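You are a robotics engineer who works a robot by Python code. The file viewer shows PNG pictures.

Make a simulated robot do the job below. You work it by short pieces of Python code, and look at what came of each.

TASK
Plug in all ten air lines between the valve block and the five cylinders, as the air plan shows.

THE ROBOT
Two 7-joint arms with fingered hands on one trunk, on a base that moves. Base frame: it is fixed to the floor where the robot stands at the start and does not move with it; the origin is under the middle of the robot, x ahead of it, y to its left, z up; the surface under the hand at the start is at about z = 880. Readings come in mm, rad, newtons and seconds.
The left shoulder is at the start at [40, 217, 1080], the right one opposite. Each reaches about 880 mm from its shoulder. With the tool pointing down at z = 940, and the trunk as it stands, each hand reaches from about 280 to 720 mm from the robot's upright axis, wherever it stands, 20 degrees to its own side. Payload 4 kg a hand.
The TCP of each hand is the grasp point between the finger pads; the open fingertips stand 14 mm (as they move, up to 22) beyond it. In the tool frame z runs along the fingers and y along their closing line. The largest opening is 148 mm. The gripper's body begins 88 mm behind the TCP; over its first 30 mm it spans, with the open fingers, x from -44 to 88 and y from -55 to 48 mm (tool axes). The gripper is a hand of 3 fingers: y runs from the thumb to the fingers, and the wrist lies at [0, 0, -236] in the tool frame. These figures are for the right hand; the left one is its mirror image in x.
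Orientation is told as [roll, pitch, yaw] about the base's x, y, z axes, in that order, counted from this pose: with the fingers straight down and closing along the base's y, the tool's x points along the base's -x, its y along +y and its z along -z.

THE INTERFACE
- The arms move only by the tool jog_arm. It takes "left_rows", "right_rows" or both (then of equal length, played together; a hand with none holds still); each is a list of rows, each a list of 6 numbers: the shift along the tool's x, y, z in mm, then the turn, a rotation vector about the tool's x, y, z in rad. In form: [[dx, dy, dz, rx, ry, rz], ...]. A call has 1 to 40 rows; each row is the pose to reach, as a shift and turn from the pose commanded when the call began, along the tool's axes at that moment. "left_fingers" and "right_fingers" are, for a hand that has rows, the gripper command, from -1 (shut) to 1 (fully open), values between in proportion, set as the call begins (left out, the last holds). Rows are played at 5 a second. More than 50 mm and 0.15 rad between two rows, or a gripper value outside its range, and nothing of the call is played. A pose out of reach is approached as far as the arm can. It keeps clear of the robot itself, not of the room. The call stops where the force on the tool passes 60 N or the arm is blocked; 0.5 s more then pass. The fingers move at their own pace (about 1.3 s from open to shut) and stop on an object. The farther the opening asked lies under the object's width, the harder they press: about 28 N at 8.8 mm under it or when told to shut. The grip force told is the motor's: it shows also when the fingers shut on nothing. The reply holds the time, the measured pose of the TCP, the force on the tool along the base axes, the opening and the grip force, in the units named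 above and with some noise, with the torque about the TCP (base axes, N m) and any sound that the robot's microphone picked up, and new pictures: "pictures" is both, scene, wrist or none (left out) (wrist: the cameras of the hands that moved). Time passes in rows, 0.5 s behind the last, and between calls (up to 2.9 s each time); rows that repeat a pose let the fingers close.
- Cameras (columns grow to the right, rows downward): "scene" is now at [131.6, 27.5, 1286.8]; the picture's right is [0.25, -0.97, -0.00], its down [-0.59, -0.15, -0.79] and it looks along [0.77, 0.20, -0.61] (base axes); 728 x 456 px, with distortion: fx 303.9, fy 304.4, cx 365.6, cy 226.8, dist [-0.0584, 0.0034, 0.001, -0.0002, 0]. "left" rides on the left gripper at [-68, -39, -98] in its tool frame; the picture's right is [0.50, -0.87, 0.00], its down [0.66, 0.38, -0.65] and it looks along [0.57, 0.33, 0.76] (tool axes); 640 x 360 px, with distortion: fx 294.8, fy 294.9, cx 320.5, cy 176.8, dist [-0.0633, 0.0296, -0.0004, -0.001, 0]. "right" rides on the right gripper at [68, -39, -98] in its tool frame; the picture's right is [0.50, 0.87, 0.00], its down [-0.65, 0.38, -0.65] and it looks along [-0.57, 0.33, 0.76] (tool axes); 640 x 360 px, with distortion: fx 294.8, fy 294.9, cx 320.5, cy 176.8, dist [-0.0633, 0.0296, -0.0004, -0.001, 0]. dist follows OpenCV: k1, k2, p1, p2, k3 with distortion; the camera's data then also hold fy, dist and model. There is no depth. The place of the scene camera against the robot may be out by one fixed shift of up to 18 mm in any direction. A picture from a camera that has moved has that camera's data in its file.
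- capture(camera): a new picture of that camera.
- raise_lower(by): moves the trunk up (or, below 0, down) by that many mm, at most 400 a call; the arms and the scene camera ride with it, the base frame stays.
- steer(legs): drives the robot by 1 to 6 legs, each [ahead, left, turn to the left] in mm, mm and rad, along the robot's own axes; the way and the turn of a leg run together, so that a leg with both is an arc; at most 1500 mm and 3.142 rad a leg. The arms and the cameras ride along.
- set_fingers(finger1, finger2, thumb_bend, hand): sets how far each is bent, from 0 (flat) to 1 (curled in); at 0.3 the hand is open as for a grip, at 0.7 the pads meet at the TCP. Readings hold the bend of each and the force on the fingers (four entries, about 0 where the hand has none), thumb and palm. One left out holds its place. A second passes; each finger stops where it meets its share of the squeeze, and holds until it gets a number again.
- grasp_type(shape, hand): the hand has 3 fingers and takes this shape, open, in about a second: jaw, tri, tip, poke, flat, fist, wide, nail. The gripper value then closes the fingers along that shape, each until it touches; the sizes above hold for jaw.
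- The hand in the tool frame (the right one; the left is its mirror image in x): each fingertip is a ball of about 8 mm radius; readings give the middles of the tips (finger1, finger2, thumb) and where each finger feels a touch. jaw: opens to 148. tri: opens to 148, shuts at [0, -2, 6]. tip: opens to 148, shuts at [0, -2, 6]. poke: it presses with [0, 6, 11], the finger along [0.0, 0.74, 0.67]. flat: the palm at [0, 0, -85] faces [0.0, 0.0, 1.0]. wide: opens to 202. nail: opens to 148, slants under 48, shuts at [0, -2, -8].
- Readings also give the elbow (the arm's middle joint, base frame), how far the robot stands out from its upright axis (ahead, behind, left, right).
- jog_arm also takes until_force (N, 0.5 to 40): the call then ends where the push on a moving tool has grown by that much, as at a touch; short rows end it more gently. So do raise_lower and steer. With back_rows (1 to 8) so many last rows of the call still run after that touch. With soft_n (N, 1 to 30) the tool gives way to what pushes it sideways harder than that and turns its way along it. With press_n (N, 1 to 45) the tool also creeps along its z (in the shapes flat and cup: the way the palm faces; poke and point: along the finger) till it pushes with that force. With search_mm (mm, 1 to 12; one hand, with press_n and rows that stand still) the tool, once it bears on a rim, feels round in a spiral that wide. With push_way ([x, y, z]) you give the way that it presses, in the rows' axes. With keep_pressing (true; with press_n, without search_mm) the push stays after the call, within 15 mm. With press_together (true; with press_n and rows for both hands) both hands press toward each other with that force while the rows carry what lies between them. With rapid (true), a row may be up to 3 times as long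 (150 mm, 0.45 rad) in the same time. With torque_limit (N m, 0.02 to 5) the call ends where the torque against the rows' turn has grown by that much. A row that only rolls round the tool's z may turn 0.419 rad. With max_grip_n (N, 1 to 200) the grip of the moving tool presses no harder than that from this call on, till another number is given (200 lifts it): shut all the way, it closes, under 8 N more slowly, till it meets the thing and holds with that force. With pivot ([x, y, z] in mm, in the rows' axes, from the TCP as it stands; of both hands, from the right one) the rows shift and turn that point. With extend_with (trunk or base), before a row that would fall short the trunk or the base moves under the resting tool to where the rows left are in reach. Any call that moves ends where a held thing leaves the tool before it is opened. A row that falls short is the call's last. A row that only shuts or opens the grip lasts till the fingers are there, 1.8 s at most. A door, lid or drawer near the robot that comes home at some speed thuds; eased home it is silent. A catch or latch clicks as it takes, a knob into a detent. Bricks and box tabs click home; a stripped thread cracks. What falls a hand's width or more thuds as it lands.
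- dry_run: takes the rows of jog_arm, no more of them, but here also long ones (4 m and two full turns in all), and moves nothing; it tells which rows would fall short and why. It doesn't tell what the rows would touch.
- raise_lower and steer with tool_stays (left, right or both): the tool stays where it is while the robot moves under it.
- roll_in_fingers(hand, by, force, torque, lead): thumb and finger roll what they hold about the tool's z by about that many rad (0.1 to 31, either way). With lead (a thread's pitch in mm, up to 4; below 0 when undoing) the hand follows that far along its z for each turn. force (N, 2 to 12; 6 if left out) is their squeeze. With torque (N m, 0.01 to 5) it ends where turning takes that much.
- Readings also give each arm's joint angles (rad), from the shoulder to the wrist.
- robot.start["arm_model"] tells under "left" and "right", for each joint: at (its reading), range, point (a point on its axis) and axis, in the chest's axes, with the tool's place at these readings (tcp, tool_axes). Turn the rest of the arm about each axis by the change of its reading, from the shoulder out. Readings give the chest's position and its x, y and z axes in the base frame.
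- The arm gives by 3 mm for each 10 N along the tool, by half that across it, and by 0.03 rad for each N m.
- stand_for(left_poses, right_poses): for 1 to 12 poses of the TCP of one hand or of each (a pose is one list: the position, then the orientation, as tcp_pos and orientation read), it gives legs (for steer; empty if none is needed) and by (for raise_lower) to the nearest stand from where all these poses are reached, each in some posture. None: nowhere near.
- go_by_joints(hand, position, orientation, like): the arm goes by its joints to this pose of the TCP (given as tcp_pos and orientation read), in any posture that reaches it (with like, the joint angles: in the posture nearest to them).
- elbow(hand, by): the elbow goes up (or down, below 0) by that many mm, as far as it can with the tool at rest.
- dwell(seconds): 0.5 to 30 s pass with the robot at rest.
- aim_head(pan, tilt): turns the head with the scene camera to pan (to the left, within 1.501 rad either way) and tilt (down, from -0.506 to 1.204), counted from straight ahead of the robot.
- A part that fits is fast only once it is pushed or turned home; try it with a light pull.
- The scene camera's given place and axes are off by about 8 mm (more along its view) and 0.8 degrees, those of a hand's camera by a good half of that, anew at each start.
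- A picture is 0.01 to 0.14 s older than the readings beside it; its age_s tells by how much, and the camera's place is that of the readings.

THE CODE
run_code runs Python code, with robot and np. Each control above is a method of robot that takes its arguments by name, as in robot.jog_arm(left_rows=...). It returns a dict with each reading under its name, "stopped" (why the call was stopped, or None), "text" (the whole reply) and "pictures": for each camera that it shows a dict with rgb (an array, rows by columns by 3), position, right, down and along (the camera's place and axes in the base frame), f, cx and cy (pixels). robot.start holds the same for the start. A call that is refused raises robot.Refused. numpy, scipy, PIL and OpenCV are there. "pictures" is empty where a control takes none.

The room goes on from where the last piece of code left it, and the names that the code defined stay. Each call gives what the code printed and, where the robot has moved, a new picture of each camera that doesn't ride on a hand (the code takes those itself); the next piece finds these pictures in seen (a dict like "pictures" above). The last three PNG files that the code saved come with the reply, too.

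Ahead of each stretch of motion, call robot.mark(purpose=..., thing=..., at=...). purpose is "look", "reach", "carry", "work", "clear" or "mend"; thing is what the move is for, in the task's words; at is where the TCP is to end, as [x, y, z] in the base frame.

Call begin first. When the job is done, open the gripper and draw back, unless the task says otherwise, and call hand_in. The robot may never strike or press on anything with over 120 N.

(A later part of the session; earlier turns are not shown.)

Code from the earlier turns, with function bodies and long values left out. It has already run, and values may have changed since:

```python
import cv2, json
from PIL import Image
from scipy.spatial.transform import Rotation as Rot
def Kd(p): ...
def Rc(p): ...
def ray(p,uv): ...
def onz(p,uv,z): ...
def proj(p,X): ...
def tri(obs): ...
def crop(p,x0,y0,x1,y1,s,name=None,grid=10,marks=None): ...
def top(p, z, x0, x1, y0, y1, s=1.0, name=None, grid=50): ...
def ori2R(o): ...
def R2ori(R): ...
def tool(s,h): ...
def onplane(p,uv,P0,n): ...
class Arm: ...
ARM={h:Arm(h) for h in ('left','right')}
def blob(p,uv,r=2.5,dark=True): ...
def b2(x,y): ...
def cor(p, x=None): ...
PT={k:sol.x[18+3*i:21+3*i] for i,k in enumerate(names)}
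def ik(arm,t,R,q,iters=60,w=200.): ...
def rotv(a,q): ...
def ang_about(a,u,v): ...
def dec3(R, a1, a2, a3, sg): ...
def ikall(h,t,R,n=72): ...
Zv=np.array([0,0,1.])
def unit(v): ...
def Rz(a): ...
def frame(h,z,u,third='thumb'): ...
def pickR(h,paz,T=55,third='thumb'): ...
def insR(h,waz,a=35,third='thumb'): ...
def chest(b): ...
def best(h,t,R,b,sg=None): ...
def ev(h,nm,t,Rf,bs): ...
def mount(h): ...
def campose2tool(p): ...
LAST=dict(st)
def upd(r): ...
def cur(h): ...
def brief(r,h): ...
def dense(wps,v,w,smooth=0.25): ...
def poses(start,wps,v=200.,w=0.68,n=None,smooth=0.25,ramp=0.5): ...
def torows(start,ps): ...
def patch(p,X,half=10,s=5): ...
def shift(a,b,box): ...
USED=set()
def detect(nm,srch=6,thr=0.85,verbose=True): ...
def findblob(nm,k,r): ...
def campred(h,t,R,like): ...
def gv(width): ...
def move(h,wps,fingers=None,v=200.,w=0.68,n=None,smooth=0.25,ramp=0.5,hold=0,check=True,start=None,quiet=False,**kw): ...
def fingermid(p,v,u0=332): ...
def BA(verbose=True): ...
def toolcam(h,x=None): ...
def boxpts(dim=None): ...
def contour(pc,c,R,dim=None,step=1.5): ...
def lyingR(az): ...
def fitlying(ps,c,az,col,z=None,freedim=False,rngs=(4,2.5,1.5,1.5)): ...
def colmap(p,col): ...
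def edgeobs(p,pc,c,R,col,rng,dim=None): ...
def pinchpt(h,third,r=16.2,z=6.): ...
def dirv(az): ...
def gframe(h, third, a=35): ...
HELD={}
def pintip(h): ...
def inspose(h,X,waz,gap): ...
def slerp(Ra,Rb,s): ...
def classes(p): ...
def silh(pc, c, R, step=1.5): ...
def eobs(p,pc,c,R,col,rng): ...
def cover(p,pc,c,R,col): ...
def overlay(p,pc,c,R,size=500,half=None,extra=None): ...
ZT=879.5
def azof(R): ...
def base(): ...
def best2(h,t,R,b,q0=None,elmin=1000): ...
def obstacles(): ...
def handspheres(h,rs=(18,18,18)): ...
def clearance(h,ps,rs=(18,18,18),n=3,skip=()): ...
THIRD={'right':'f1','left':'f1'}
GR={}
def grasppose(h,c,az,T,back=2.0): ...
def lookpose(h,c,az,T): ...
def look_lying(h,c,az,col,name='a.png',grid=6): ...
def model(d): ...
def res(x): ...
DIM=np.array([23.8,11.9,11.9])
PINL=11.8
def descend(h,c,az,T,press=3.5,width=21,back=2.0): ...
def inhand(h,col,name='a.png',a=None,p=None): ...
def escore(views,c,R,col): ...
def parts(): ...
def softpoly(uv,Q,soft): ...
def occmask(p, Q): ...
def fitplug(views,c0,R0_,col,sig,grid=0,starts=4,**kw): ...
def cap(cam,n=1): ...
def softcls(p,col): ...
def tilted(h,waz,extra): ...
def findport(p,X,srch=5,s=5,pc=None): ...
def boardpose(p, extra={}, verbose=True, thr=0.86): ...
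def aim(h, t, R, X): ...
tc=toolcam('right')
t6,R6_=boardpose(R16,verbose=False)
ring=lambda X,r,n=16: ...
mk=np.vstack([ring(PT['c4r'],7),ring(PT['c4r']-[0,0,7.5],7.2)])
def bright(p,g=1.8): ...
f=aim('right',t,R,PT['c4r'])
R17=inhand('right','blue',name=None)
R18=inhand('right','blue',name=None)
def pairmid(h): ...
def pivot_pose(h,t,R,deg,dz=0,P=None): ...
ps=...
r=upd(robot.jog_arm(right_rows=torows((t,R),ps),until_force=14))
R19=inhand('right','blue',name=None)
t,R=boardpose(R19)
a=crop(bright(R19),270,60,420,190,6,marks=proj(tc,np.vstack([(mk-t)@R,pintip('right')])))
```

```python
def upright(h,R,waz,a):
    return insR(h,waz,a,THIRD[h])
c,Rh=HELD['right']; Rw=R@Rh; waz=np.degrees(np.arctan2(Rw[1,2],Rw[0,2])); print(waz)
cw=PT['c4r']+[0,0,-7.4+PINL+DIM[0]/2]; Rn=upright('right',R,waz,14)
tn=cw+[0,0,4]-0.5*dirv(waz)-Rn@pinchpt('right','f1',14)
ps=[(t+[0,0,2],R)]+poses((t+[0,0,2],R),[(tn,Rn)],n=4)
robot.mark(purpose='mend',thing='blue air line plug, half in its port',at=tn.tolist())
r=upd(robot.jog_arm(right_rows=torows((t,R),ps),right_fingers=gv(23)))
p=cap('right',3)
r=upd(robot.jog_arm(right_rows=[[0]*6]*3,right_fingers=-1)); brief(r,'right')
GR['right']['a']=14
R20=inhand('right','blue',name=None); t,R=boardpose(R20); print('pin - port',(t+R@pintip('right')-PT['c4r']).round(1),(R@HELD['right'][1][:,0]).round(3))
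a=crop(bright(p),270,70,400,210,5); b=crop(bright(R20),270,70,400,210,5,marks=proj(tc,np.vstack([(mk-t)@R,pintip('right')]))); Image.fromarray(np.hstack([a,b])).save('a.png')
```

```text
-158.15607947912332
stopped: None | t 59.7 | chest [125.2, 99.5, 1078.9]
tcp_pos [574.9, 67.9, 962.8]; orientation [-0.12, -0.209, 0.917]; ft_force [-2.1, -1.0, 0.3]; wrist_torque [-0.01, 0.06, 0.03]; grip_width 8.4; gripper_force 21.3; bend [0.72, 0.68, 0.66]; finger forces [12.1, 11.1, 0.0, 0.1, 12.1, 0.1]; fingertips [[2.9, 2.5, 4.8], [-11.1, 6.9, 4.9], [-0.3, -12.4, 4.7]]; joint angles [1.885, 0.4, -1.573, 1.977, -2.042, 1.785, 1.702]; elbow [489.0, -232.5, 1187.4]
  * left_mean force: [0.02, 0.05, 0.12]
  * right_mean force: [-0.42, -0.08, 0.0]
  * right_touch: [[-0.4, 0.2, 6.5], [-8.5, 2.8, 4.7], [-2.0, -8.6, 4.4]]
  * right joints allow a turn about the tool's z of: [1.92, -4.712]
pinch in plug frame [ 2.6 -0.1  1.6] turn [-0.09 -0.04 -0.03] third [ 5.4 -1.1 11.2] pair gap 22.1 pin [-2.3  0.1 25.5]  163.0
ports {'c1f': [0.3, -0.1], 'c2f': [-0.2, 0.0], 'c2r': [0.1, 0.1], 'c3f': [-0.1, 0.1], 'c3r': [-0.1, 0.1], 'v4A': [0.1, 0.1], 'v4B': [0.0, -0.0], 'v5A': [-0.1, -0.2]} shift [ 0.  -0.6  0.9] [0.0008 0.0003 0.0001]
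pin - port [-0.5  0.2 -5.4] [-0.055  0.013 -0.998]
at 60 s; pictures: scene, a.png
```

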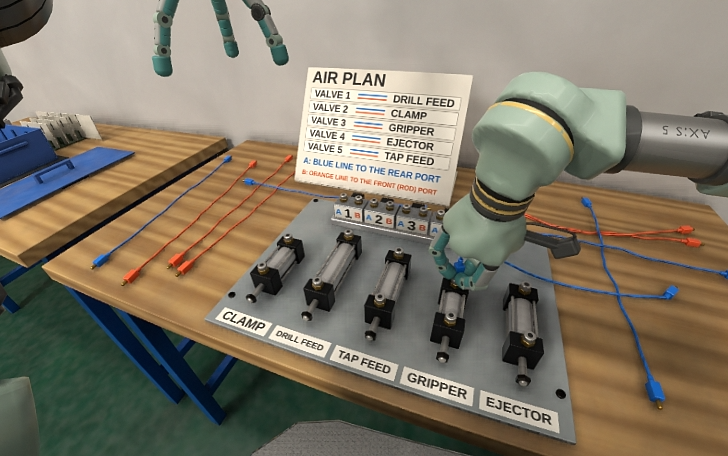

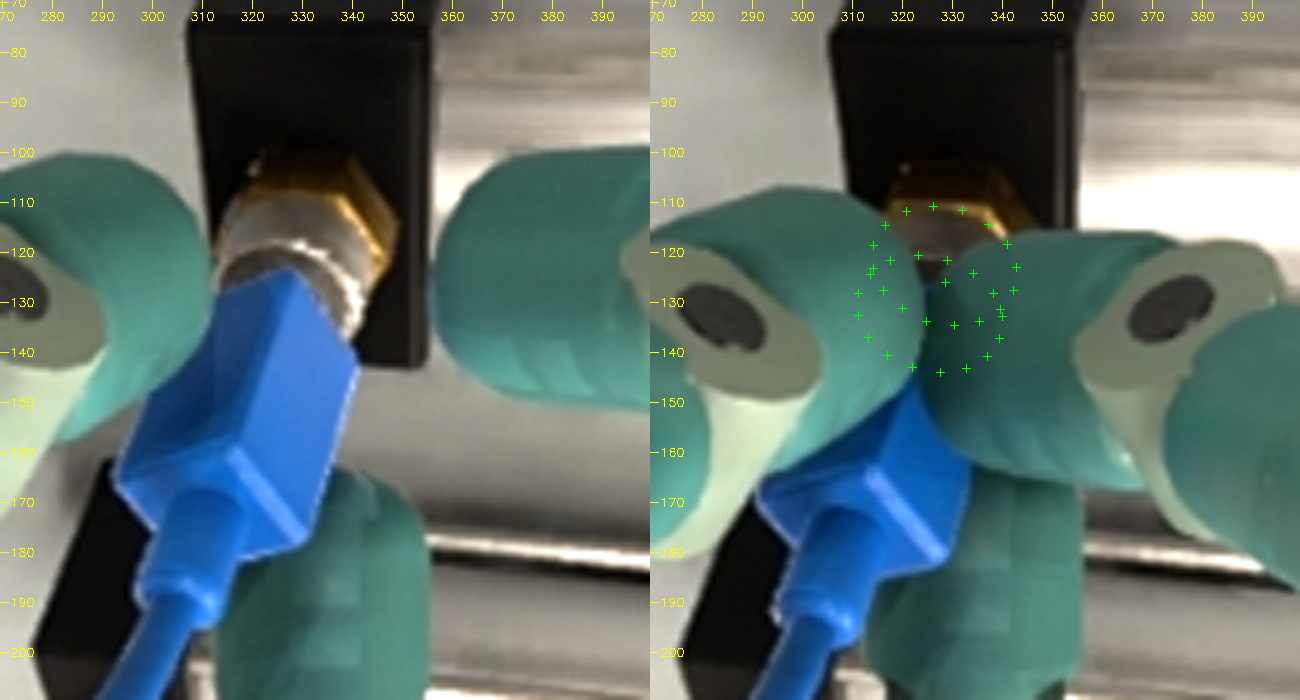

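```python
robot.mark(purpose='work',thing='push the blue plug home',at=(t-[0,0,6]).tolist())
r=upd(robot.jog_arm(right_rows=[[0]*6]*6,press_n=17,push_way=(R.T@-Zv).round(4).tolist())); brief(r,'right')
R21=inhand('right','blue',name=None); t,R=boardpose(R21); print('pin - port',(t+R@pintip('right')-PT['c4r']).round(1),(R@HELD['right'][1][:,0]).round(3))
b=crop(bright(R21),270,70,400,210,5,marks=proj(tc,np.vstack([(mk-t)@R,pintip('right')]))); Image.fromarray(b).save('a.png')
```

```text
stopped: None | t 61.0 | chest [121.9, 99.9, 1078.1]
tcp_pos [573.1, 68.5, 957.2]; orientation [-0.127, -0.215, 0.914]; ft_force [-4.4, -4.9, 15.2]; wrist_torque [0.01, -0.07, -0.06]; grip_width 9.6; gripper_force 28.3; bend [0.72, 0.68, 0.66]; finger forces [26.3, 23.0, 0.0, 0.0, 28.1, 0.0]; fingertips [[1.8, 1.1, 4.4], [-9.9, 8.8, 4.2], [0.0, -11.5, 5.1]]; joint angles [1.869, 0.401, -1.578, 1.99, -2.061, 1.775, 1.719]; elbow [492.8, -234.3, 1184.1]
  * left_mean force: [-0.03, 0.0, -0.2]
  * right_mean force: [-2.76, -3.72, 9.31]
  * right_touch: [[-1.4, -1.0, 6.7], [-8.3, 3.2, 3.6], [-2.2, -7.9, 5.8]]
  * right joints allow a turn about the tool's z of: [1.745, -4.712]
  * heard: snap
pinch in plug frame [ 4.1 -0.4  2.8] turn [-0.1  -0.06  0.01] third [6.  0.1 9.7] pair gap 22.6 pin [-2.  -0.1 24.2]  162.3
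ports {'c2f': [-0.1, 0.1], 'c2r': [0.2, -0.1], 'c3f': [-0.0, 0.0], 'v4A': [0.1, 0.1], 'v4B': [-0.0, -0.1], 'v5A': [-0.1, -0.1]} shift [-0.3 -2.7 -0.9] [-0.0005  0.0013 -0.0008]
pin - port [ -1.5  -0.7 -10. ] [-0.051 -0.029 -0.998]
at 61 s; pictures: scene, a.png
```

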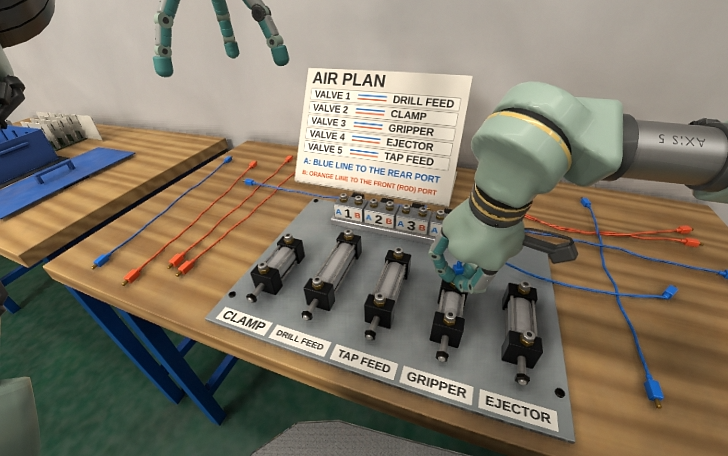

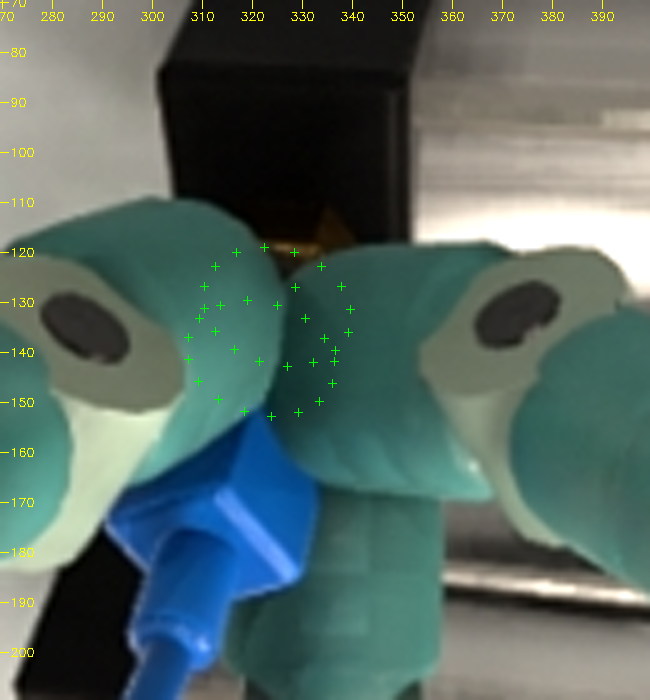

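```python
def cmdoff(h):
    d=robot.dry_run(**{h+'_rows':[[0]*6]}); k=[k for k in d if 'fingertips' in k][0]; t,R=tool(LAST,h)
    return (np.array(d[k])-(t+np.array(LAST[h+'_fingertips'])@R.T)).mean(0)
print('commanded - measured',cmdoff('right').round(1))
r=upd(robot.jog_arm(right_rows=torows((t,R),[(t+[0,0,z],R) for z in (1.5,3,4,4,4)]))); brief(r,'right')
print('commanded - measured',cmdoff('right').round(1))
R22=inhand('right','blue',name=None); t,R=boardpose(R22); print('pin - port',(t+R@pintip('right')-PT['c4r']).round(1))
```

```text
commanded - measured [ 1.5  0.3 -7.7]
stopped: None | t 62.1 | chest [122.3, 99.7, 1077.9]
tcp_pos [573.1, 68.3, 957.4]; orientation [-0.122, -0.212, 0.916]; ft_force [-2.7, -3.8, 9.7]; wrist_torque [0.0, -0.04, -0.02]; grip_width 9.6; gripper_force 28.3; bend [0.72, 0.68, 0.67]; finger forces [25.1, 23.3, 0.0, 0.1, 26.8, 0.0]; fingertips [[1.3, 1.7, 4.0], [-9.9, 8.8, 4.2], [0.0, -11.5, 5.1]]; joint angles [1.871, 0.401, -1.576, 1.988, -2.058, 1.777, 1.716]; elbow [492.8, -234.3, 1184.1]
  * left_mean force: [-0.18, -0.06, -0.07]
  * right_mean force: [-3.9, -4.83, 9.13]
  * right_touch: [[-2.3, -1.3, 4.8], [-7.9, 4.0, 4.0], [-1.8, -8.7, 5.2]]
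  * right joints allow a turn about the tool's z of: [1.92, -4.712]
commanded - measured [ 1.6  0.3 -4.1]
pinch in plug frame [ 3.7 -0.4  2.9] turn [-0.1  -0.05  0.  ] third [ 5.1 -0.6  9.8] pair gap 22.6 pin [-2.3 -0.1 24.6]  157.0
ports {'c1f': [-0.0, -0.1], 'c2f': [-0.0, 0.1], 'c2r': [0.2, 0.0], 'c3f': [-0.1, -0.1], 'v4A': [0.2, 0.2], 'v4B': [-0.0, -0.0], 'v5A': [-0.1, -0.2]} shift [-0.6 -0.5 -0.5] [-0.0001  0.0002  0.    ]
pin - port [ -1.3  -0.6 -10.2]
at 62 s; pictures: scene
```

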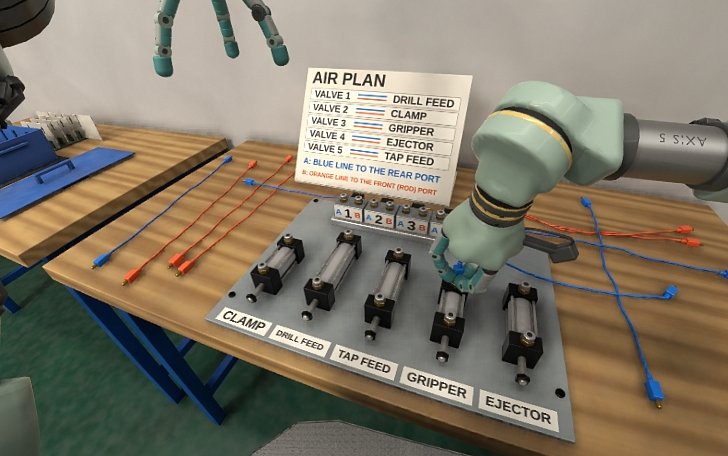

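```python
r=upd(robot.jog_arm(right_rows=torows((t,R),[(t+[0.4*k,0.3*k,z],R) for k,z in ((0,2.5),(0,5.5),(0,8),(0,8),(0,8))]))); brief(r,'right')
R23=inhand('right','blue',name=None); t,R=boardpose(R23); print('pin - port',(t+R@pintip('right')-PT['c4r']).round(1))
S23=cap('scene',8)
c,Rl,info=fitplug([(S23,cor(S23))],np.r_[onz(cor(S23),(670,293),ZT+6)[:2],ZT+6],lyingR(-50),'blue',[6,6,.3,.02,.02,.4]); print(c.round(1),azof(Rl).round(1),info)
a=top(cor(S23),884,450,1050,-560,150,1.0); Image.fromarray(np.hstack([a,overlay(S23,cor(S23),c,Rl,600,half=25)])).save('a.png')
```

```text
stopped: None | t 63.2 | chest [124.0, 99.9, 1078.2]
tcp_pos [573.4, 67.8, 958.6]; orientation [-0.117, -0.2, 0.92]; ft_force [-2.0, -3.1, -0.1]; wrist_torque [-0.02, 0.03, -0.02]; grip_width 9.2; gripper_force 28.6; bend [0.72, 0.68, 0.67]; finger forces [22.6, 23.0, 0.0, 0.1, 25.1, 0.0]; fingertips [[1.3, 1.7, 4.0], [-9.9, 8.8, 4.2], [0.0, -11.5, 5.1]]; joint angles [1.876, 0.398, -1.576, 1.977, -2.044, 1.784, 1.696]; elbow [494.0, -231.7, 1184.5]
  * left_mean force: [-0.02, 0.46, -0.29]
  * right_mean force: [-2.12, -2.83, 0.08]
  * right_touch: [[-1.9, 0.6, 6.3], [-8.4, 3.9, 4.2], [-1.5, -8.1, 4.9]]
  * right joints allow a turn about the tool's z of: [1.92, -4.712]
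pinch in plug frame [ 3.1 -0.4  3.1] turn [-0.11 -0.05 -0.  ] third [ 4.5 -0.6 10. ] pair gap 22.6 pin [-2.3  0.1 25.3]  153.4
ports {'c1f': [-0.1, -0.1], 'c2f': [-0.1, 0.1], 'c2r': [0.1, -0.1], 'c3f': [-0.1, -0.0], 'c3r': [0.0, 0.1], 'v3B': [0.5, 0.3], 'v4A': [0.2, 0.1], 'v4B': [-0.1, -0.1], 'v5A': [-0.2, -0.3]} shift [-0.5 -1.9  0.2] [-0.0005  0.0003 -0.0011]
pin - port [-1.1 -0.2 -9.8]
[ 687.8 -302.8  885.5] -47.1 {'x': [2.32, 0.43, 0.03, -0.01, -0.01, 0.05], 'n': '', 'rms': 55.8}
at 63 s; pictures: scene, a.png
```

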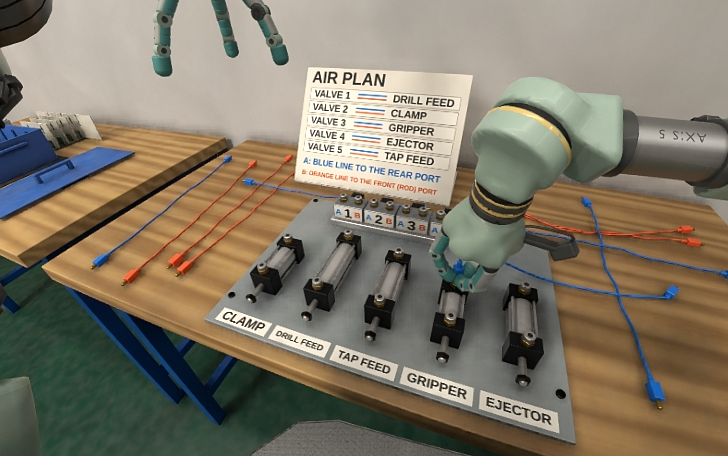

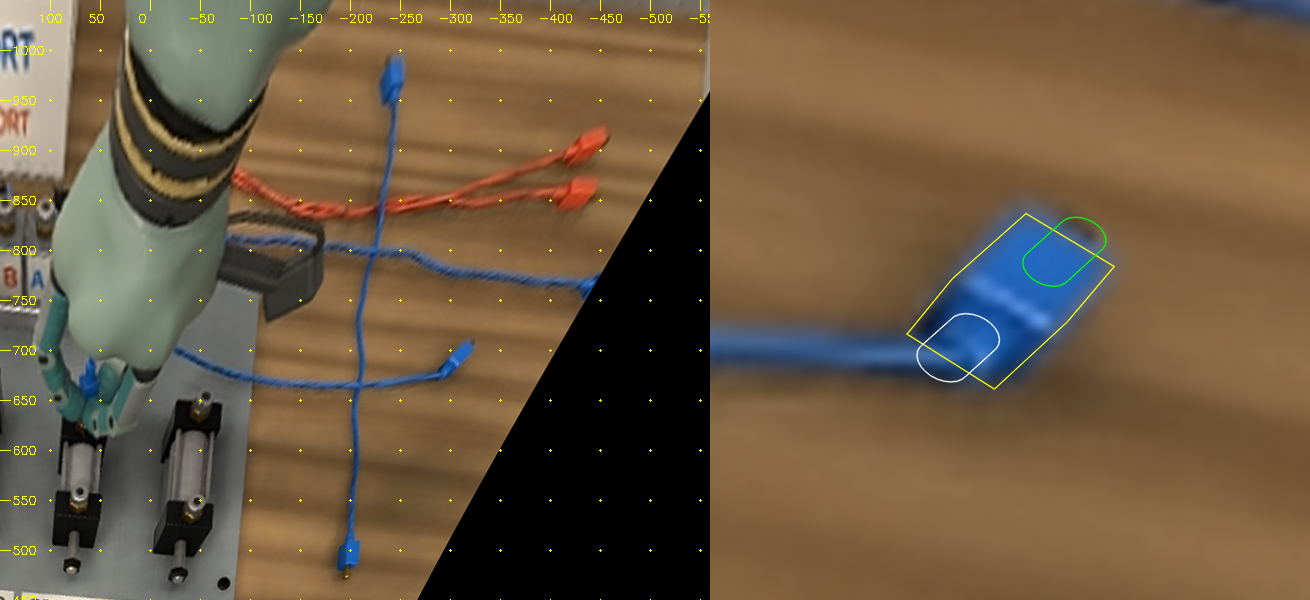

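```python
r=upd(robot.jog_arm(right_rows=[[0]*6]*5,press_n=5,push_way=(R.T@Zv).round(4).tolist())); brief(r,'right')
USED.add('c4r')
az=-47; T=55; c=np.array([687.8,-302.8,ZT+6]); tl_,Rp=lookpose('right',c,az,T)
s0=cur('right'); t,R=s0
print(best2('right',tl_,Rp,base()))
wps=[(t+[0,0,4],R),(t-R[:,2]*70,R),(np.array([600,-120,1060.]),slerp(R,Rp,0.6)),(tl_+[-10,10,50],Rp),(tl_,Rp)]
ps=poses(s0,wps,v=170,w=0.65,smooth=0.15); print(len(ps),clearance('right',ps[3:]+[grasppose('right',c,az,T)],(23,23,23),4))
print(robot.dry_run(right_rows=torows(s0,ps))['text'])
```

```text
stopped: None | t 64.4 | chest [125.6, 98.6, 1077.8]
tcp_pos [574.8, 68.1, 960.8]; orientation [-0.117, -0.199, 0.923]; ft_force [-0.8, -1.6, -4.1]; wrist_torque [-0.03, 0.05, -0.03]; grip_width 9.1; gripper_force 27.7; bend [0.72, 0.68, 0.67]; finger forces [21.2, 22.2, 0.0, 0.0, 24.3, 0.0]; fingertips [[1.3, 1.7, 4.0], [-9.9, 8.8, 4.2], [0.0, -11.5, 5.1]]; joint angles [1.881, 0.398, -1.574, 1.976, -2.039, 1.787, 1.693]; elbow [493.7, -229.7, 1188.0]
  * left_mean force: [-0.35, -0.17, 0.13]
  * right_mean force: [-1.3, -2.38, -2.88]
  * right_touch: [[-2.1, -0.1, 6.0], [-8.1, 3.7, 4.0], [-2.5, -7.6, 5.0]]
  * right joints allow a turn about the tool's z of: [1.92, -4.712]
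 [+1] 0.27 [1.3, 0.9, -1.3, 2.1, 2.6, 2.6, -1.4] E[400, -390, 1020] [-1] 0.43 [1.8, 0.9, -2.0, 2.1, 1.5, -2.1, -2.4] E[410, -380, 1130] D382
22 [(0.5, 'table', 'th', 19), (44.0, 'plug c4r', 'f2', 0), (81.9, 'port c5r', 'f2', 4), (84.9, 'port c4f', 'f1', 0)]
every row is in reach
right fingertips at the last pose, as now bent (base frame): [[675.0, -289.0, 921.0], [664.0, -293.0, 915.0], [680.0, -278.0, 913.0]]
at 64 s; pictures: scene
```

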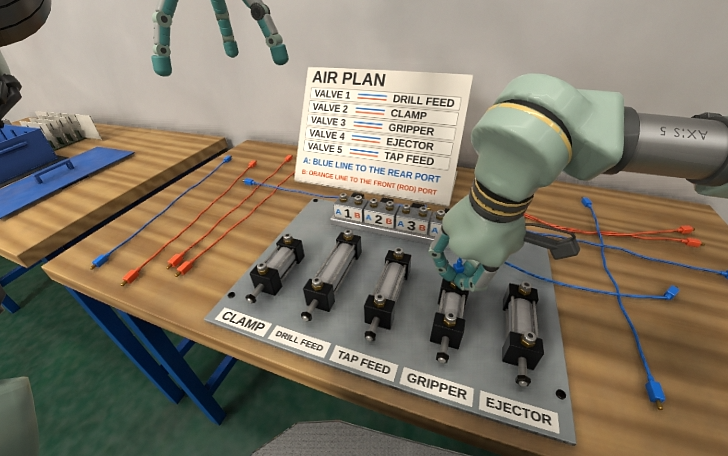

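```python
def chestnow():
    return np.array(LAST['chest position'],float),np.array(LAST['chest axes'],float).T
def trace(h,ps,q0=None,ch=None,n=120,verbose=True,step=0.55):
    c_,Rb=chestnow() if ch is None else ch; q0=np.array(LAST[h+'_joint angles']) if q0 is None else q0; lim=ARM[h].lim
    Qp=q0[None]; C=np.zeros(1); hist=[]
    for i,(t,R) in enumerate(ps):
        q,el,D=ikall(h,Rb.T@(t-c_),Rb.T@R,n)
        if len(q)==0:
            if verbose: print('no solution at',i,'D',round(D))
            return None
        d=q[:,None]-Qp[None]; cost=(d**2).sum(2)+np.where(np.abs(d).max(2)>step,1e3,0)+C[None]; j=cost.argmin(1)
        m=np.minimum(q-lim[:,0],lim[:,1]-q); C=cost.min(1)+0.3*(np.clip(0.3-m,0,None)**2).sum(1); E=c_+el@Rb.T; hist.append((q,E,j,C)); Qp=q
    k=C.argmin(); ok=C<1e3
    if not ok.any():
        if verbose: print('no continuous way; breaks at',[i for i,hh in enumerate(hist) if hh[3].min()>=1e3][0])
        return None
    Es=E[ok]; out=[]
    for q,E,j,C_ in hist[::-1]: out.append((q[k],E[k])); k=j[k]
    out=out[::-1]; Q=np.array([o[0] for o in out]); EE=np.array([o[1] for o in out]); mm=np.minimum(Q-lim[:,0],lim[:,1]-Q).min(0)
    if verbose: print('cost %.2f'%C.min(),'end',Q[-1].round(1),'elbow',EE[-1].round(),'min margin %.2f (j%d)'%(mm.min(),mm.argmin()+1),'elbow z options %d..%d'%(Es[:,2].min(),Es[:,2].max()))
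    return Q,EE,C.min(),mm.min()
tr=trace('right',ps); print(np.c_[tr[0].round(2),tr[1].round()][::2])
```

```text
cost 0.61 end [ 2.1  0.7 -2.5  2.1 -2.8  1.8 -0.3] elbow [ 421. -338. 1215.] min margin 0.04 (j5) elbow z options 1214..1224
[[   1.86    0.4    -1.53    1.96   -2.07    1.84    1.65  495.   -231.   1178.  ]
 [   1.97    0.41   -1.51    1.92   -1.97    1.91    1.55  481.   -235.   1216.  ]
 [   2.09    0.42   -1.63    1.85   -1.9     1.97    1.19  463.   -239.   1248.  ]
 [   2.17    0.42   -1.75    1.81   -1.9     2.03    0.86  450.   -239.   1269.  ]
 [   2.25    0.41   -1.88    1.81   -1.92    2.07    0.55  436.   -239.   1289.  ]
 [   2.33    0.41   -2.01    1.84   -1.95    2.05    0.29  421.   -239.   1308.  ]
 [   2.34    0.45   -2.06    1.9    -2.1     2.1     0.04  416.   -252.   1306.  ]
 [   2.32    0.51   -2.15    1.99   -2.27    2.05   -0.13  416.   -275.   1291.  ]
 [   2.29    0.58   -2.28    2.07   -2.46    1.97   -0.26  413.   -301.   1273.  ]
 [   2.26    0.67   -2.42    2.12   -2.67    1.85   -0.38  407.   -328.   1252.  ]
 [   2.15    0.7    -2.48    2.1    -2.81    1.78   -0.35  419.   -338.   1219.  ]]
at 64 s; pictures: none, as the robot has not moved
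```

```python
g=grasppose('right',c,az,T); g2=(g[0]-[0,0,5],g[1])
print(robot.dry_run(right_rows=torows(s0,ps+[g,g2]))['text']); trace('right',ps+[g,g2])
for az_ in (-47,-40):
    for T_ in (50,55,60):
        g=grasppose('right',c,az_,T_); c_,Rb=chestnow(); q,el,D=ikall('right',Rb.T@(g[0]-c_),Rb.T@g[1],180); lim=ARM['right'].lim
        m=np.minimum(q-lim[:,0],lim[:,1]-q).min(1); m=np.where((q[:,4]<0)&(q[:,5]>0)&(q[:,2]<0),m,-1); print(az_,T_,m.max().round(2),q[m.argmax()].round(2))
```

```text
every row is in reach
right fingertips at the last pose, as now bent (base frame): [[689.0, -304.0, 899.0], [678.0, -308.0, 893.0], [694.0, -293.0, 892.0]]
cost 0.70 end [ 2.1  0.7 -2.5  2.  -2.8  1.7 -0.3] elbow [ 426. -341. 1199.] min margin 0.02 (j5) elbow z options 1199..1209
-47 50 0.11 [ 2.1   0.75 -2.45  1.99 -2.73  1.65 -0.41]
-47 55 0.03 [ 2.1   0.71 -2.51  2.03 -2.84  1.71 -0.32]
-47 60 -1.0 [-1.01  2.55  0.49  2.05  1.3  -1.69 -2.26]
-40 50 0.09 [ 2.13  0.81 -2.48  2.04 -2.77  1.55 -0.44]
-40 55 -1.0 [-0.89  2.56  0.34  2.08 -2.78  1.39 -0.06]
-40 60 -1.0 [-0.94  2.56  0.36  2.11  1.11 -1.54 -2.28]
at 64 s; pictures: scene
```

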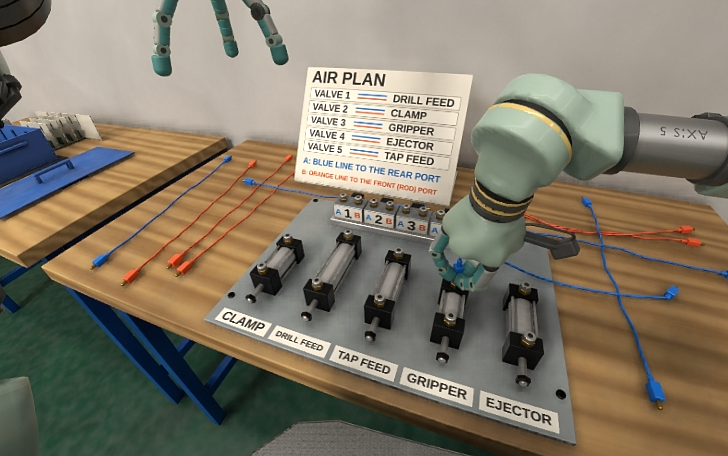

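```python
T=53; tl_,Rp=lookpose('right',c,az,T); s0=cur('right'); t,R=s0
t0_=t+cmdoff('right'); print((t0_-t).round(1))
wps=[(t-R[:,2]*75,R),(np.array([600,-120,1070.]),slerp(R,Rp,0.6)),(tl_+[-10,10,50],Rp),(tl_,Rp)]
ps=[(t+[0,0,1],R),(t+[0,0,3],R)]+poses((t+[0,0,3],R),wps,v=170,w=0.65,smooth=0.15)
robot.mark(purpose='reach',thing='other plug of the blue air line',at=grasppose('right',c,az,T)[0].tolist())
r=upd(robot.jog_arm(right_rows=torows((t+[0,0,4],R),ps),right_fingers=gv(30))); brief(r,'right')
c,az=look_lying('right',c,az,'blue'); S24=cap('scene',6); crop(S24,390,190,560,340,5,'b.png',grid=20);
```

```text
[-0.   0.5  4.9]
stopped: None | t 69.7 | chest [124.3, 99.0, 1079.0]
tcp_pos [671.8, -286.3, 916.5]; orientation [0.58, 0.771, 3.076]; ft_force [-1.2, -0.5, -1.1]; wrist_torque [0.02, -0.03, 0.04]; grip_width 31.1; gripper_force 0.0; bend [0.62, 0.62, 0.61]; finger forces [0.0, 0.0, 0.1, 0.0, 0.0, 0.0]; fingertips [[20.5, 11.0, 5.5], [-20.1, 11.8, 6.4], [0.6, -22.1, 5.8]]; joint angles [2.196, 0.67, -2.55, 2.096, -2.738, 1.684, -0.271]; elbow [417.0, -327.8, 1233.9]
  * right joints allow a turn about the tool's z of: [3.491, -2.618]
plug [ 690.1 -304.8  885.8] az -41.5 {'x': [2.97, 0.32, 0.39, 0.01, 0.0, 0.1], 'n': '', 'rms': 191.0}
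at 70 s; pictures: scene, a.png, b.png
```

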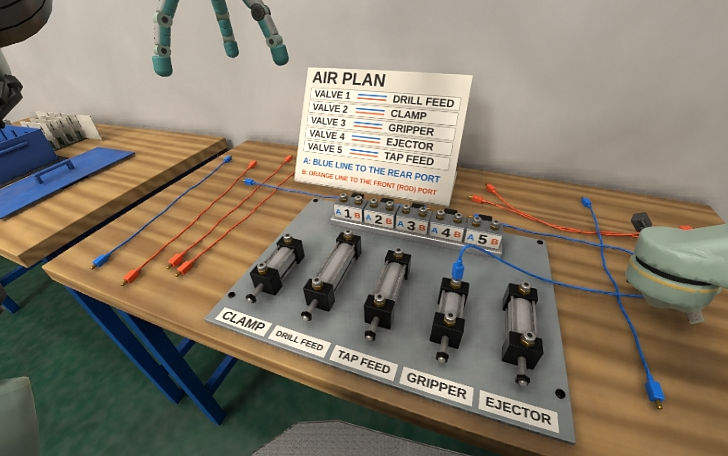

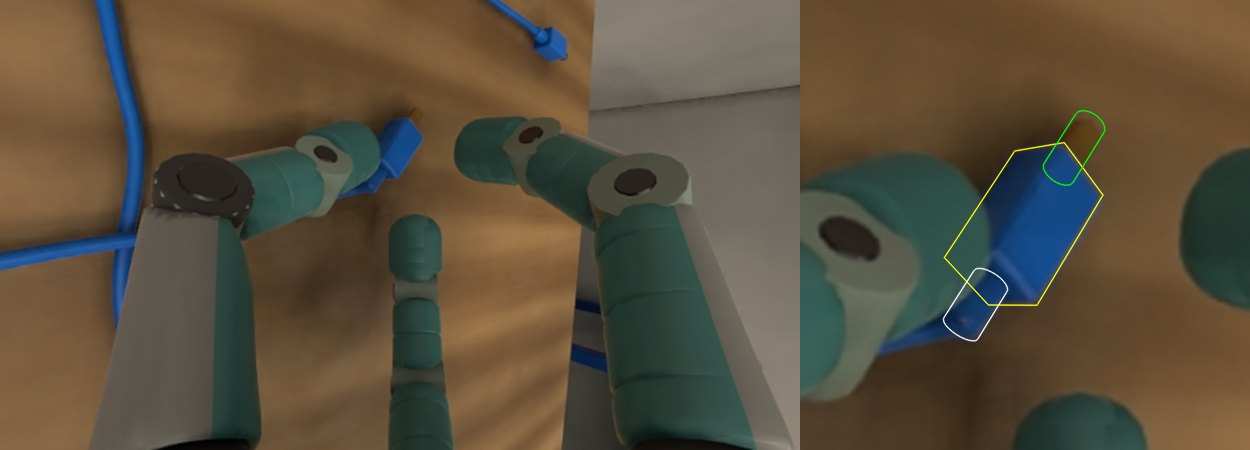

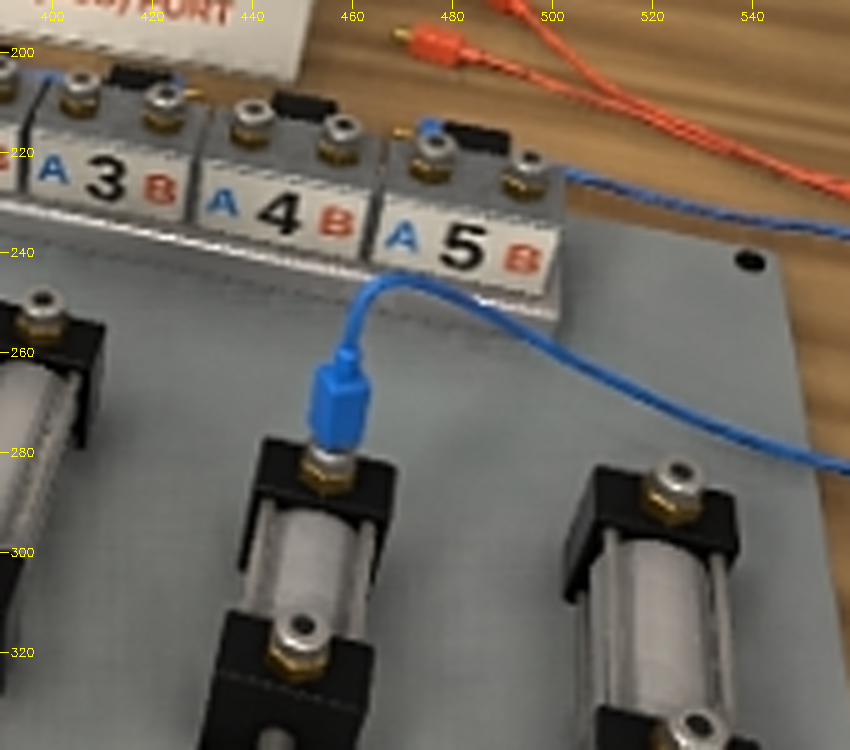

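```python
az=-43.5; T=52; GR['right']['a']=90-T
g=grasppose('right',c,az,T,4.5); print(robot.dry_run(right_rows=torows(cur('right'),[(g[0]+[0,0,8],g[1]),(g[0]-[0,0,4],g[1])]))['text'][:150])
r=descend('right',c,az,T,back=4.5); brief(r,'right')
r=upd(robot.set_fingers(finger1=0.60,finger2=0.76,thumb_bend=0.76,hand='right')); brief(r,'right')
inhand('right','blue');
```

```text
every row is in reach
right fingertips at the last pose, as now bent (base frame): [[701.0, -314.0, 910.0], [671.0, -315.0, 883.0], [699.0, -285.0, 88
stopped: None | t 71.8 | chest [125.3, 98.9, 1077.7]
tcp_pos [689.5, -302.6, 899.4]; orientation [0.573, 0.757, 3.141]; ft_force [2.1, -0.6, 6.2]; wrist_torque [0.04, -0.09, 0.02]; grip_width 21.8; gripper_force 0.0; bend [0.64, 0.65, 0.64]; finger forces [0.0, 0.7, 0.0, 0.0, 4.8, 0.0]; fingertips [[16.2, 9.4, 5.9], [-14.9, 8.9, 5.1], [-0.1, -16.7, 4.8]]; joint angles [2.101, 0.785, -2.454, 2.046, -2.833, 1.66, -0.414]; elbow [407.9, -361.7, 1196.6]
  * right_touch: [-, [-23.1, 7.7, 10.9], [-5.0, -17.3, 14.2]]
  * right joints allow a turn about the tool's z of: [3.491, -2.618]
stopped: None | t 72.8 | chest [125.4, 98.7, 1077.7]
tcp_pos [686.7, -302.0, 896.6]; orientation [0.571, 0.754, 3.138]; ft_force [1.1, 0.6, 2.2]; wrist_torque [-0.02, 0.0, 0.01]; grip_width 17.3; gripper_force 11.0; bend [0.6, 0.67, 0.69]; finger forces [0.0, 9.9, 0.0, 0.0, 12.3, 0.0]; fingertips [[23.0, 12.9, 6.1], [-10.5, 10.7, 5.5], [0.3, -10.1, 5.4]]; joint angles [2.1, 0.785, -2.457, 2.046, -2.829, 1.66, -0.412]; elbow [410.3, -361.9, 1197.5]
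  * left_mean force: [-0.09, -0.16, 0.0]
  * right_mean force: [0.28, 0.6, 2.58]
  * right_touch: [-, [-7.9, 5.4, 4.4], [-2.7, -5.6, 7.2]]
pinch in plug frame [-1.6 -0.3  0.2] turn [-0.09  0.02 -0.01] third [17.1  0.9 24.6] pair gap 23.4 pin [ 7.8  7.8 25.9]  201.5
at 73 s; pictures: scene, a.png
```

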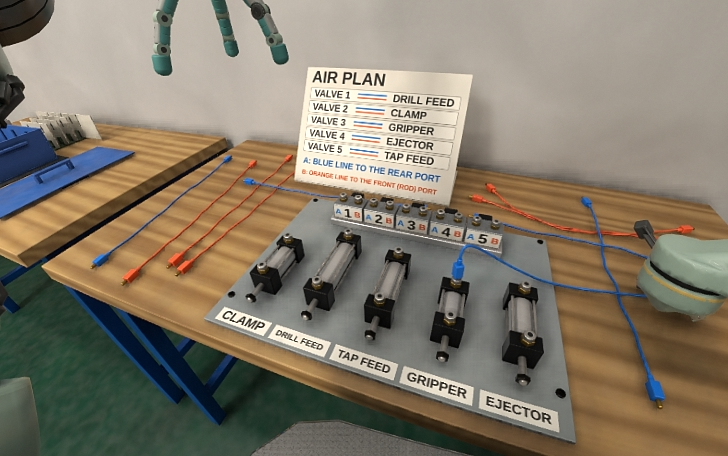

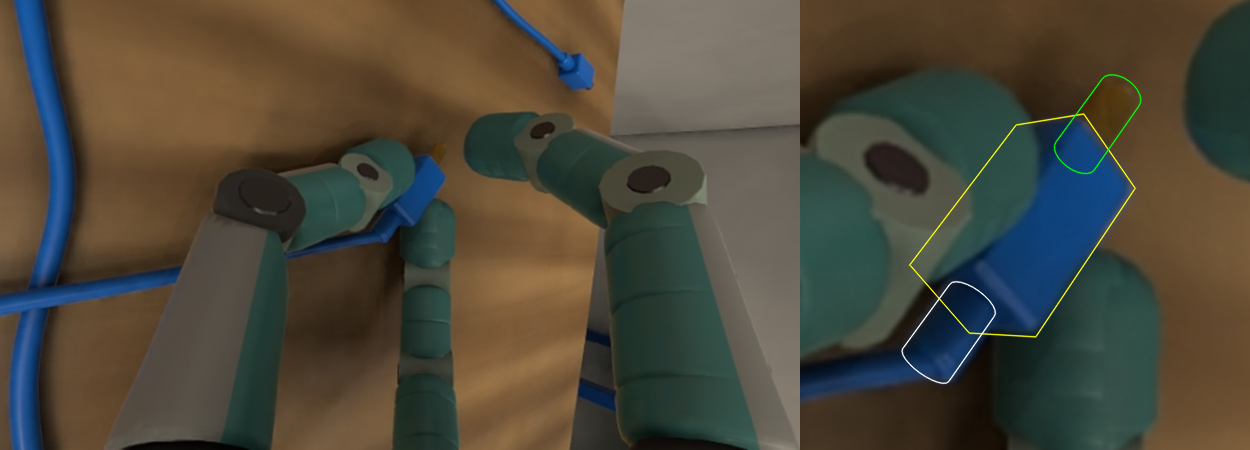

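```python
def pitchyaw(h,Rpick,az,waz,s,sy=None):
    # orientation between the pick and the insertion: pitch share s, yaw share sy
    sy=s if sy is None else sy; Rn=inspose(h,[0,0,0],az,0)[1]
    return Rz(np.radians((waz-az)*sy))@slerp(Rpick,Rn,s)
s0=cur('right'); t,R=s0; az0=azof(R@HELD['right'][1]); waz=-125
ti,Ri=inspose('right',PT['v3A'],waz,10); O=lambda s,sy=None:pitchyaw('right',R,az0,waz,s,sy)
wps=[(t+[0,3,30],R),(np.array([700,-220,1030.]),O(0.4,0.3)),(np.array([725,0,1130.]),O(0.8,0.75)),(np.array([742,150,1125.]),Ri),(ti+[0,0,45],Ri),(ti,Ri)]
ps=poses(s0,wps,v=190,w=0.65,smooth=0.2); print(len(ps),clearance('right',ps[2:]+[inspose('right',PT['v3A'],waz,-4.5)],(26,13,11),4)); trace('right',ps)
print(robot.dry_run(right_rows=torows(s0,ps))['text'][:200])
```

```text
23 [(-1.3, 'port v3B', 'f1', 21), (6.2, 'port v3A', 'f1', 21), (7.7, 'valves', 'f1', 21), (20.0, 'port v4A', 'f1', 21)]
cost 0.83 end [ 1.5  0.2 -1.2  1.4 -2.4  1.6  0.8] elbow [ 525. -163. 1074.] min margin 0.06 (j5) elbow z options 1012..1297
every row is in reach
right fingertips at the last pose, as now bent (base frame): [[735.0, 154.0, 968.0], [739.0, 181.0, 986.0], [758.0, 168.0, 987.0]]
at 73 s; pictures: scene
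```

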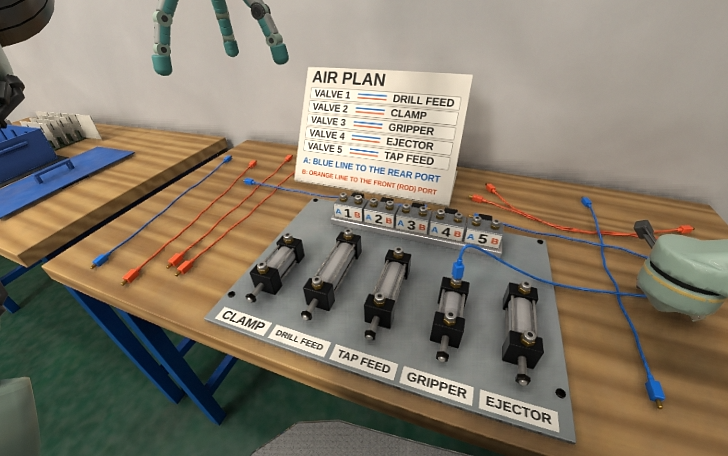

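```python
waz=-131; ti,Ri=inspose('right',PT['v3A'],waz,10)
wps=[(t+[0,3,30],R),(np.array([700,-220,1030.]),O(0.4,0.3)),(np.array([725,0,1130.]),O(0.8,0.75)),(np.array([742,150,1125.]),Ri),(ti+[0,0,45],Ri),(ti,Ri)]
def look_port(h,k,col,name='a.png',scene=False):
    p=inhand(h,col,name=None); t,R=boardpose(p); tc=toolcam(h)
    e=t+R@pintip(h)-PT[k]; print('pin - port',e.round(1),'axis',(R@HELD[h][1][:,0]).round(3),'tilt',np.degrees(np.arccos(-R[2,2])).round(0),'port seen',k in p['ports'])
    g=np.clip(110/np.median(p['rgbf'][60:200,260:400]),1,2); pb=bright(p,g); c,Rh=HELD[h]
    im=overlay(pb,tc,c+Rh[:,0]*12,Rh,450,half=60) if False else overlay2(pb,tc,c,Rh,(np.vstack([ring(PT[k],7),ring(PT[k],3.3,8)])-t)@R)
    if name: Image.fromarray(np.hstack([cv2.resize(pb['rgb'],(800,450),interpolation=cv2.INTER_CUBIC),im])).save(name)
    GR[h].update(pose=(t,R),e=e); return t,R
def overlay2(p,pc,c,R,dots,size=450,half=60):
    uv=proj(pc,c+R[:,0]*12); s=size/(2*half); M=np.array([[s,0,size/2-uv[0]*s],[0,s,size/2-uv[1]*s]])
    im=cv2.warpAffine(p['rgb'],M,(size,size),flags=cv2.INTER_CUBIC); T=lambda q:tuple(np.round((q*s+M[:,2])*16).astype(int).tolist())
    for poly,cc in zip(silh(pc,c,R)[1],((255,255,0),(0,255,0),(255,255,255))):
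        for a,b in zip(poly,np.roll(poly,-1,0)): cv2.line(im,T(a),T(b),cc,1,cv2.LINE_AA,4)
    for X in dots: cv2.circle(im,T(proj(pc,X)),24,(255,0,255),-1,cv2.LINE_AA,4)
    return im
robot.mark(purpose='carry',thing='blue air line to valve port 3A',at=ti.tolist())
r=move('right',wps,v=190,w=0.65,smooth=0.2,hold=1)
t,R=look_port('right','v3A','blue')
```

```text
stopped: None | t 78.1 | chest [124.9, 100.3, 1077.2]
tcp_pos [745.6, 168.7, 988.9]; orientation [-0.363, -0.535, 1.388]; ft_force [0.0, 0.5, -0.8]; wrist_torque [-0.01, 0.0, 0.01]; grip_width 17.8; gripper_force 9.1; bend [0.6, 0.67, 0.69]; finger forces [0.0, 9.2, 0.0, 0.0, 9.1, 0.1]; fingertips [[23.0, 12.9, 6.1], [-10.5, 10.7, 5.5], [0.3, -10.1, 5.4]]; joint angles [1.812, 0.248, -1.614, 1.452, -1.993, 1.23, 1.227]; elbow [514.0, -178.8, 1164.6]
  * right_touch: [-, [-7.8, 5.9, 5.1], [-2.4, -6.4, 5.9]]
  * right joints allow a turn about the tool's z of: [2.269, -4.189]
pinch in plug frame [-2.6 -0.1  1.2] turn [-0.08 -0.02 -0.04] third [17.   2.  24.8] pair gap 23.4 pin [ 7.9  9.1 26.6]  206.4
ports {'c2r': [0.3, 0.5], 'c3r': [-0.2, -0.0], 'v1A': [0.1, 0.1], 'v3A': [-0.0, -0.2], 'v3B': [0.0, -0.1]} shift [ 0.4 -1.2 -1.1] [0.0011 0.0007 0.0013]
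pin - port [-1.  -0.   8.1] axis [-0.058 -0.008 -0.998] tilt 36.0 port seen True
at 78 s; pictures: scene, a.png
```

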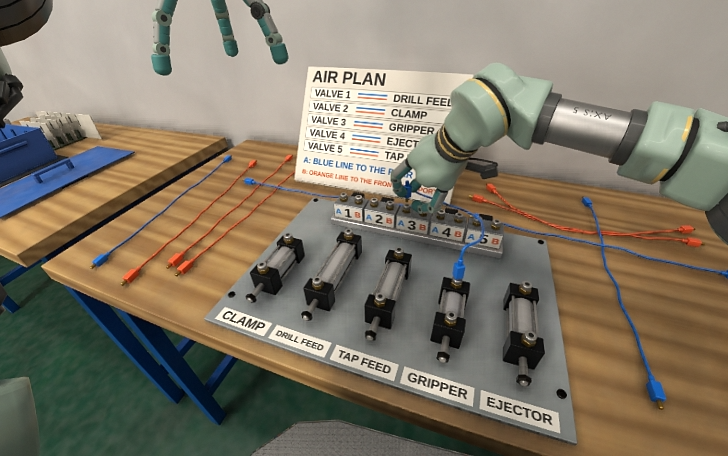

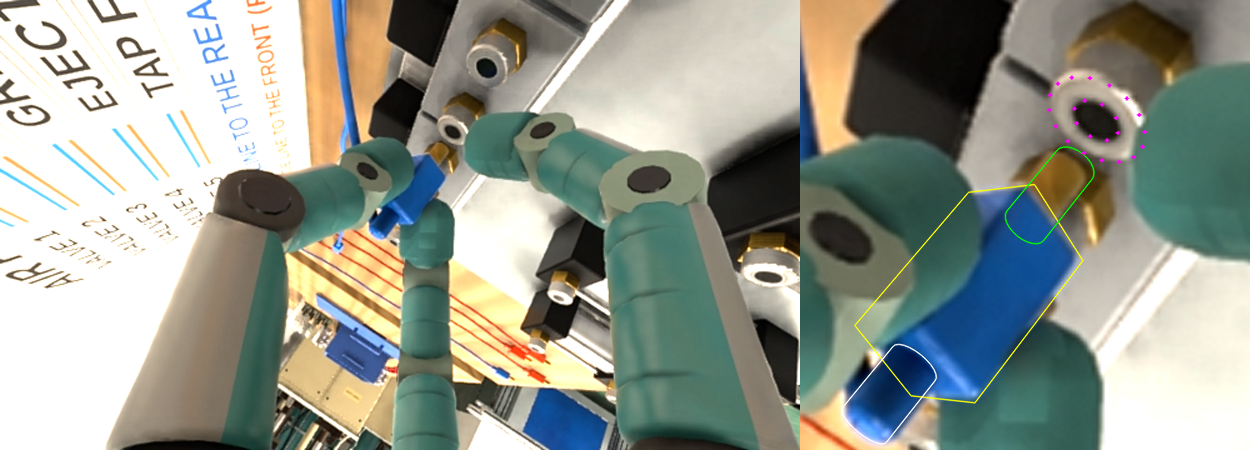

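```python
S25=cap('scene',8); crop(S25,380,150,540,290,8,'a.png',grid=20);
```

```text
at 78 s; pictures: a.png
```

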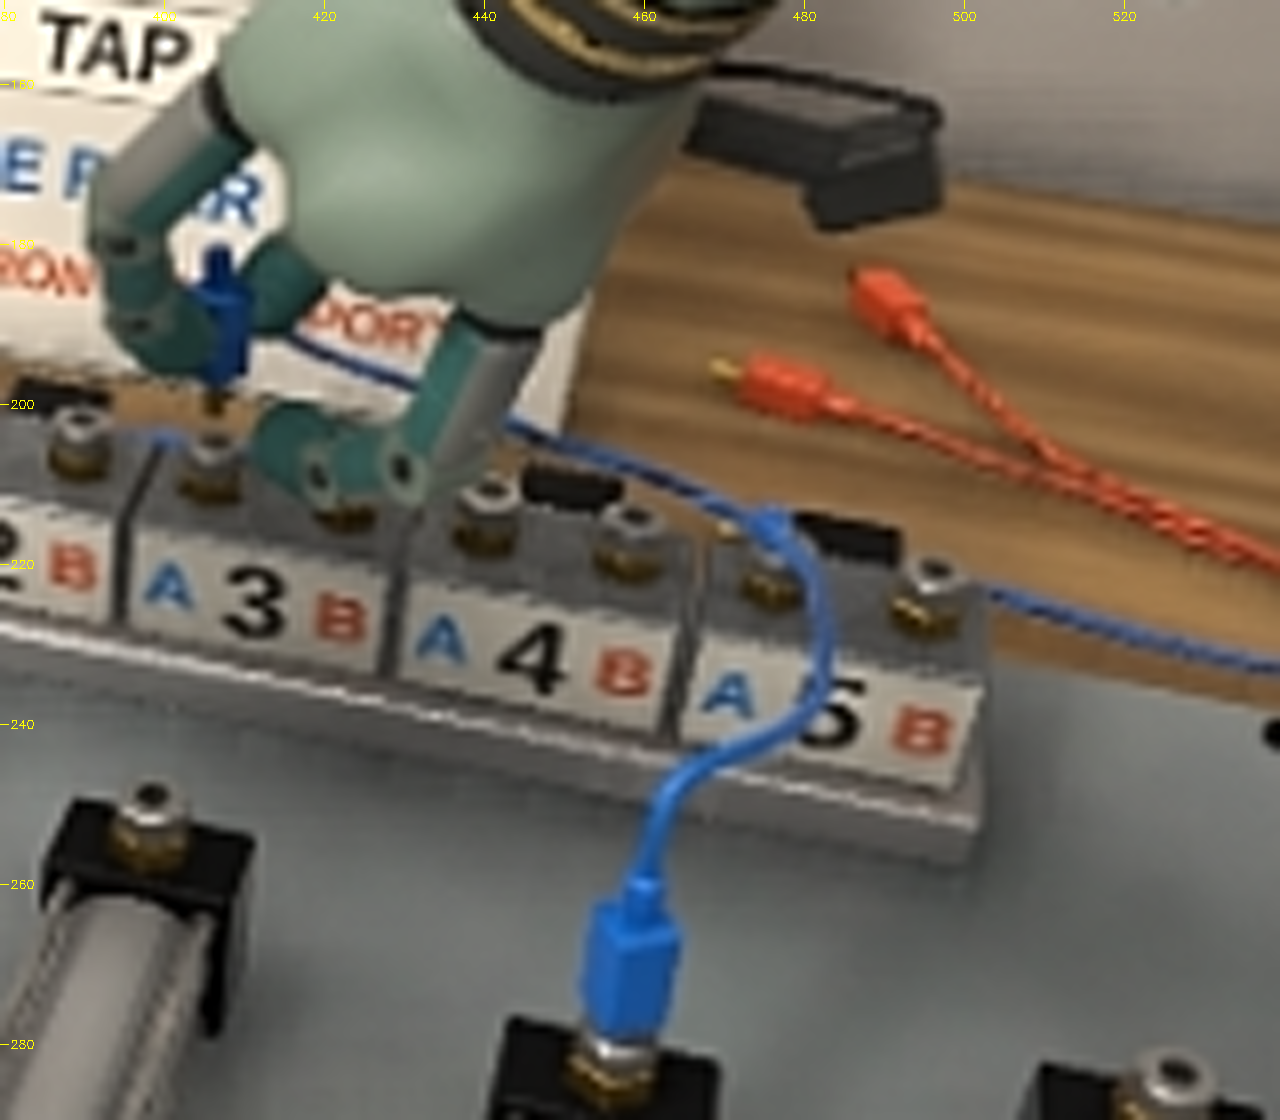

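```python
def enter(h,k,col,bias=(0,0),depth=5.0,straighten=1.0):
    t,R=GR[h]['pose']; X=PT[k]+np.r_[bias,0]; ax=R@HELD[h][1][:,0]
    Rn=Rot.from_rotvec(Rot.align_vectors([-Zv],[ax])[0].as_rotvec()*straighten).as_matrix()@R
    f=lambda gap:(X+[0,0,gap]-Rn@pintip(h),Rn); g0=GR[h]['e'][2]
    gs=[g for g in (g0-2,g0-5,g0-8,g0-11) if g>4]+[3.0,1.8,0.6,-0.6,-1.8,-3.0,-4.2,-5.4]
    gs=[g for g in gs if g>-depth]+[-depth]
    ps=[f(g) for g in gs]
    if g0<1.5: ps=[(t+[0,0,2.5-g0],R)]+ps
    r=upd(robot.jog_arm(**{h+'_rows':torows((t,R),ps)},until_force=3)); 
    print('stopped:',r['stopped'],'F',r[h+'_ft_force'],r[h+'_finger forces'],[l for l in r['text'].split('\n') if 'heard' in l])
    return look_port(h,k,col)
robot.mark(purpose='work',thing='plug the blue line into valve port 3A',at=(t+[1,0,-18]).tolist())
t,R=enter('right','v3A','blue')
```

```text
stopped: stopped in row 9 (right hand): the force on the tool changed by as much as was asked; the commanded pose now lies on the row's line, as far along as the tool got F [0.0, 0.1, 1.3] [0.0, 9.1, 0.0, 0.0, 9.3, 0.1] []
pinch in plug frame [-2.  -0.4  1.3] turn [-0.08  0.01 -0.08] third [16.9  1.9 24.9] pair gap 22.4 pin [ 7.2  8.7 26.2]  198.2
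ports {'c2r': [0.1, 0.2], 'v1A': [-0.1, -0.1], 'v1B': [-0.1, -0.3]} shift [ 0.4 -1.3 -0.2] [-0.0005  0.0007 -0.0005]
pin - port [ 0.2 -0.2 -2.1] axis [-0.003  0.045 -0.999] tilt 39.0 port seen False
at 81 s; pictures: scene, a.png
```

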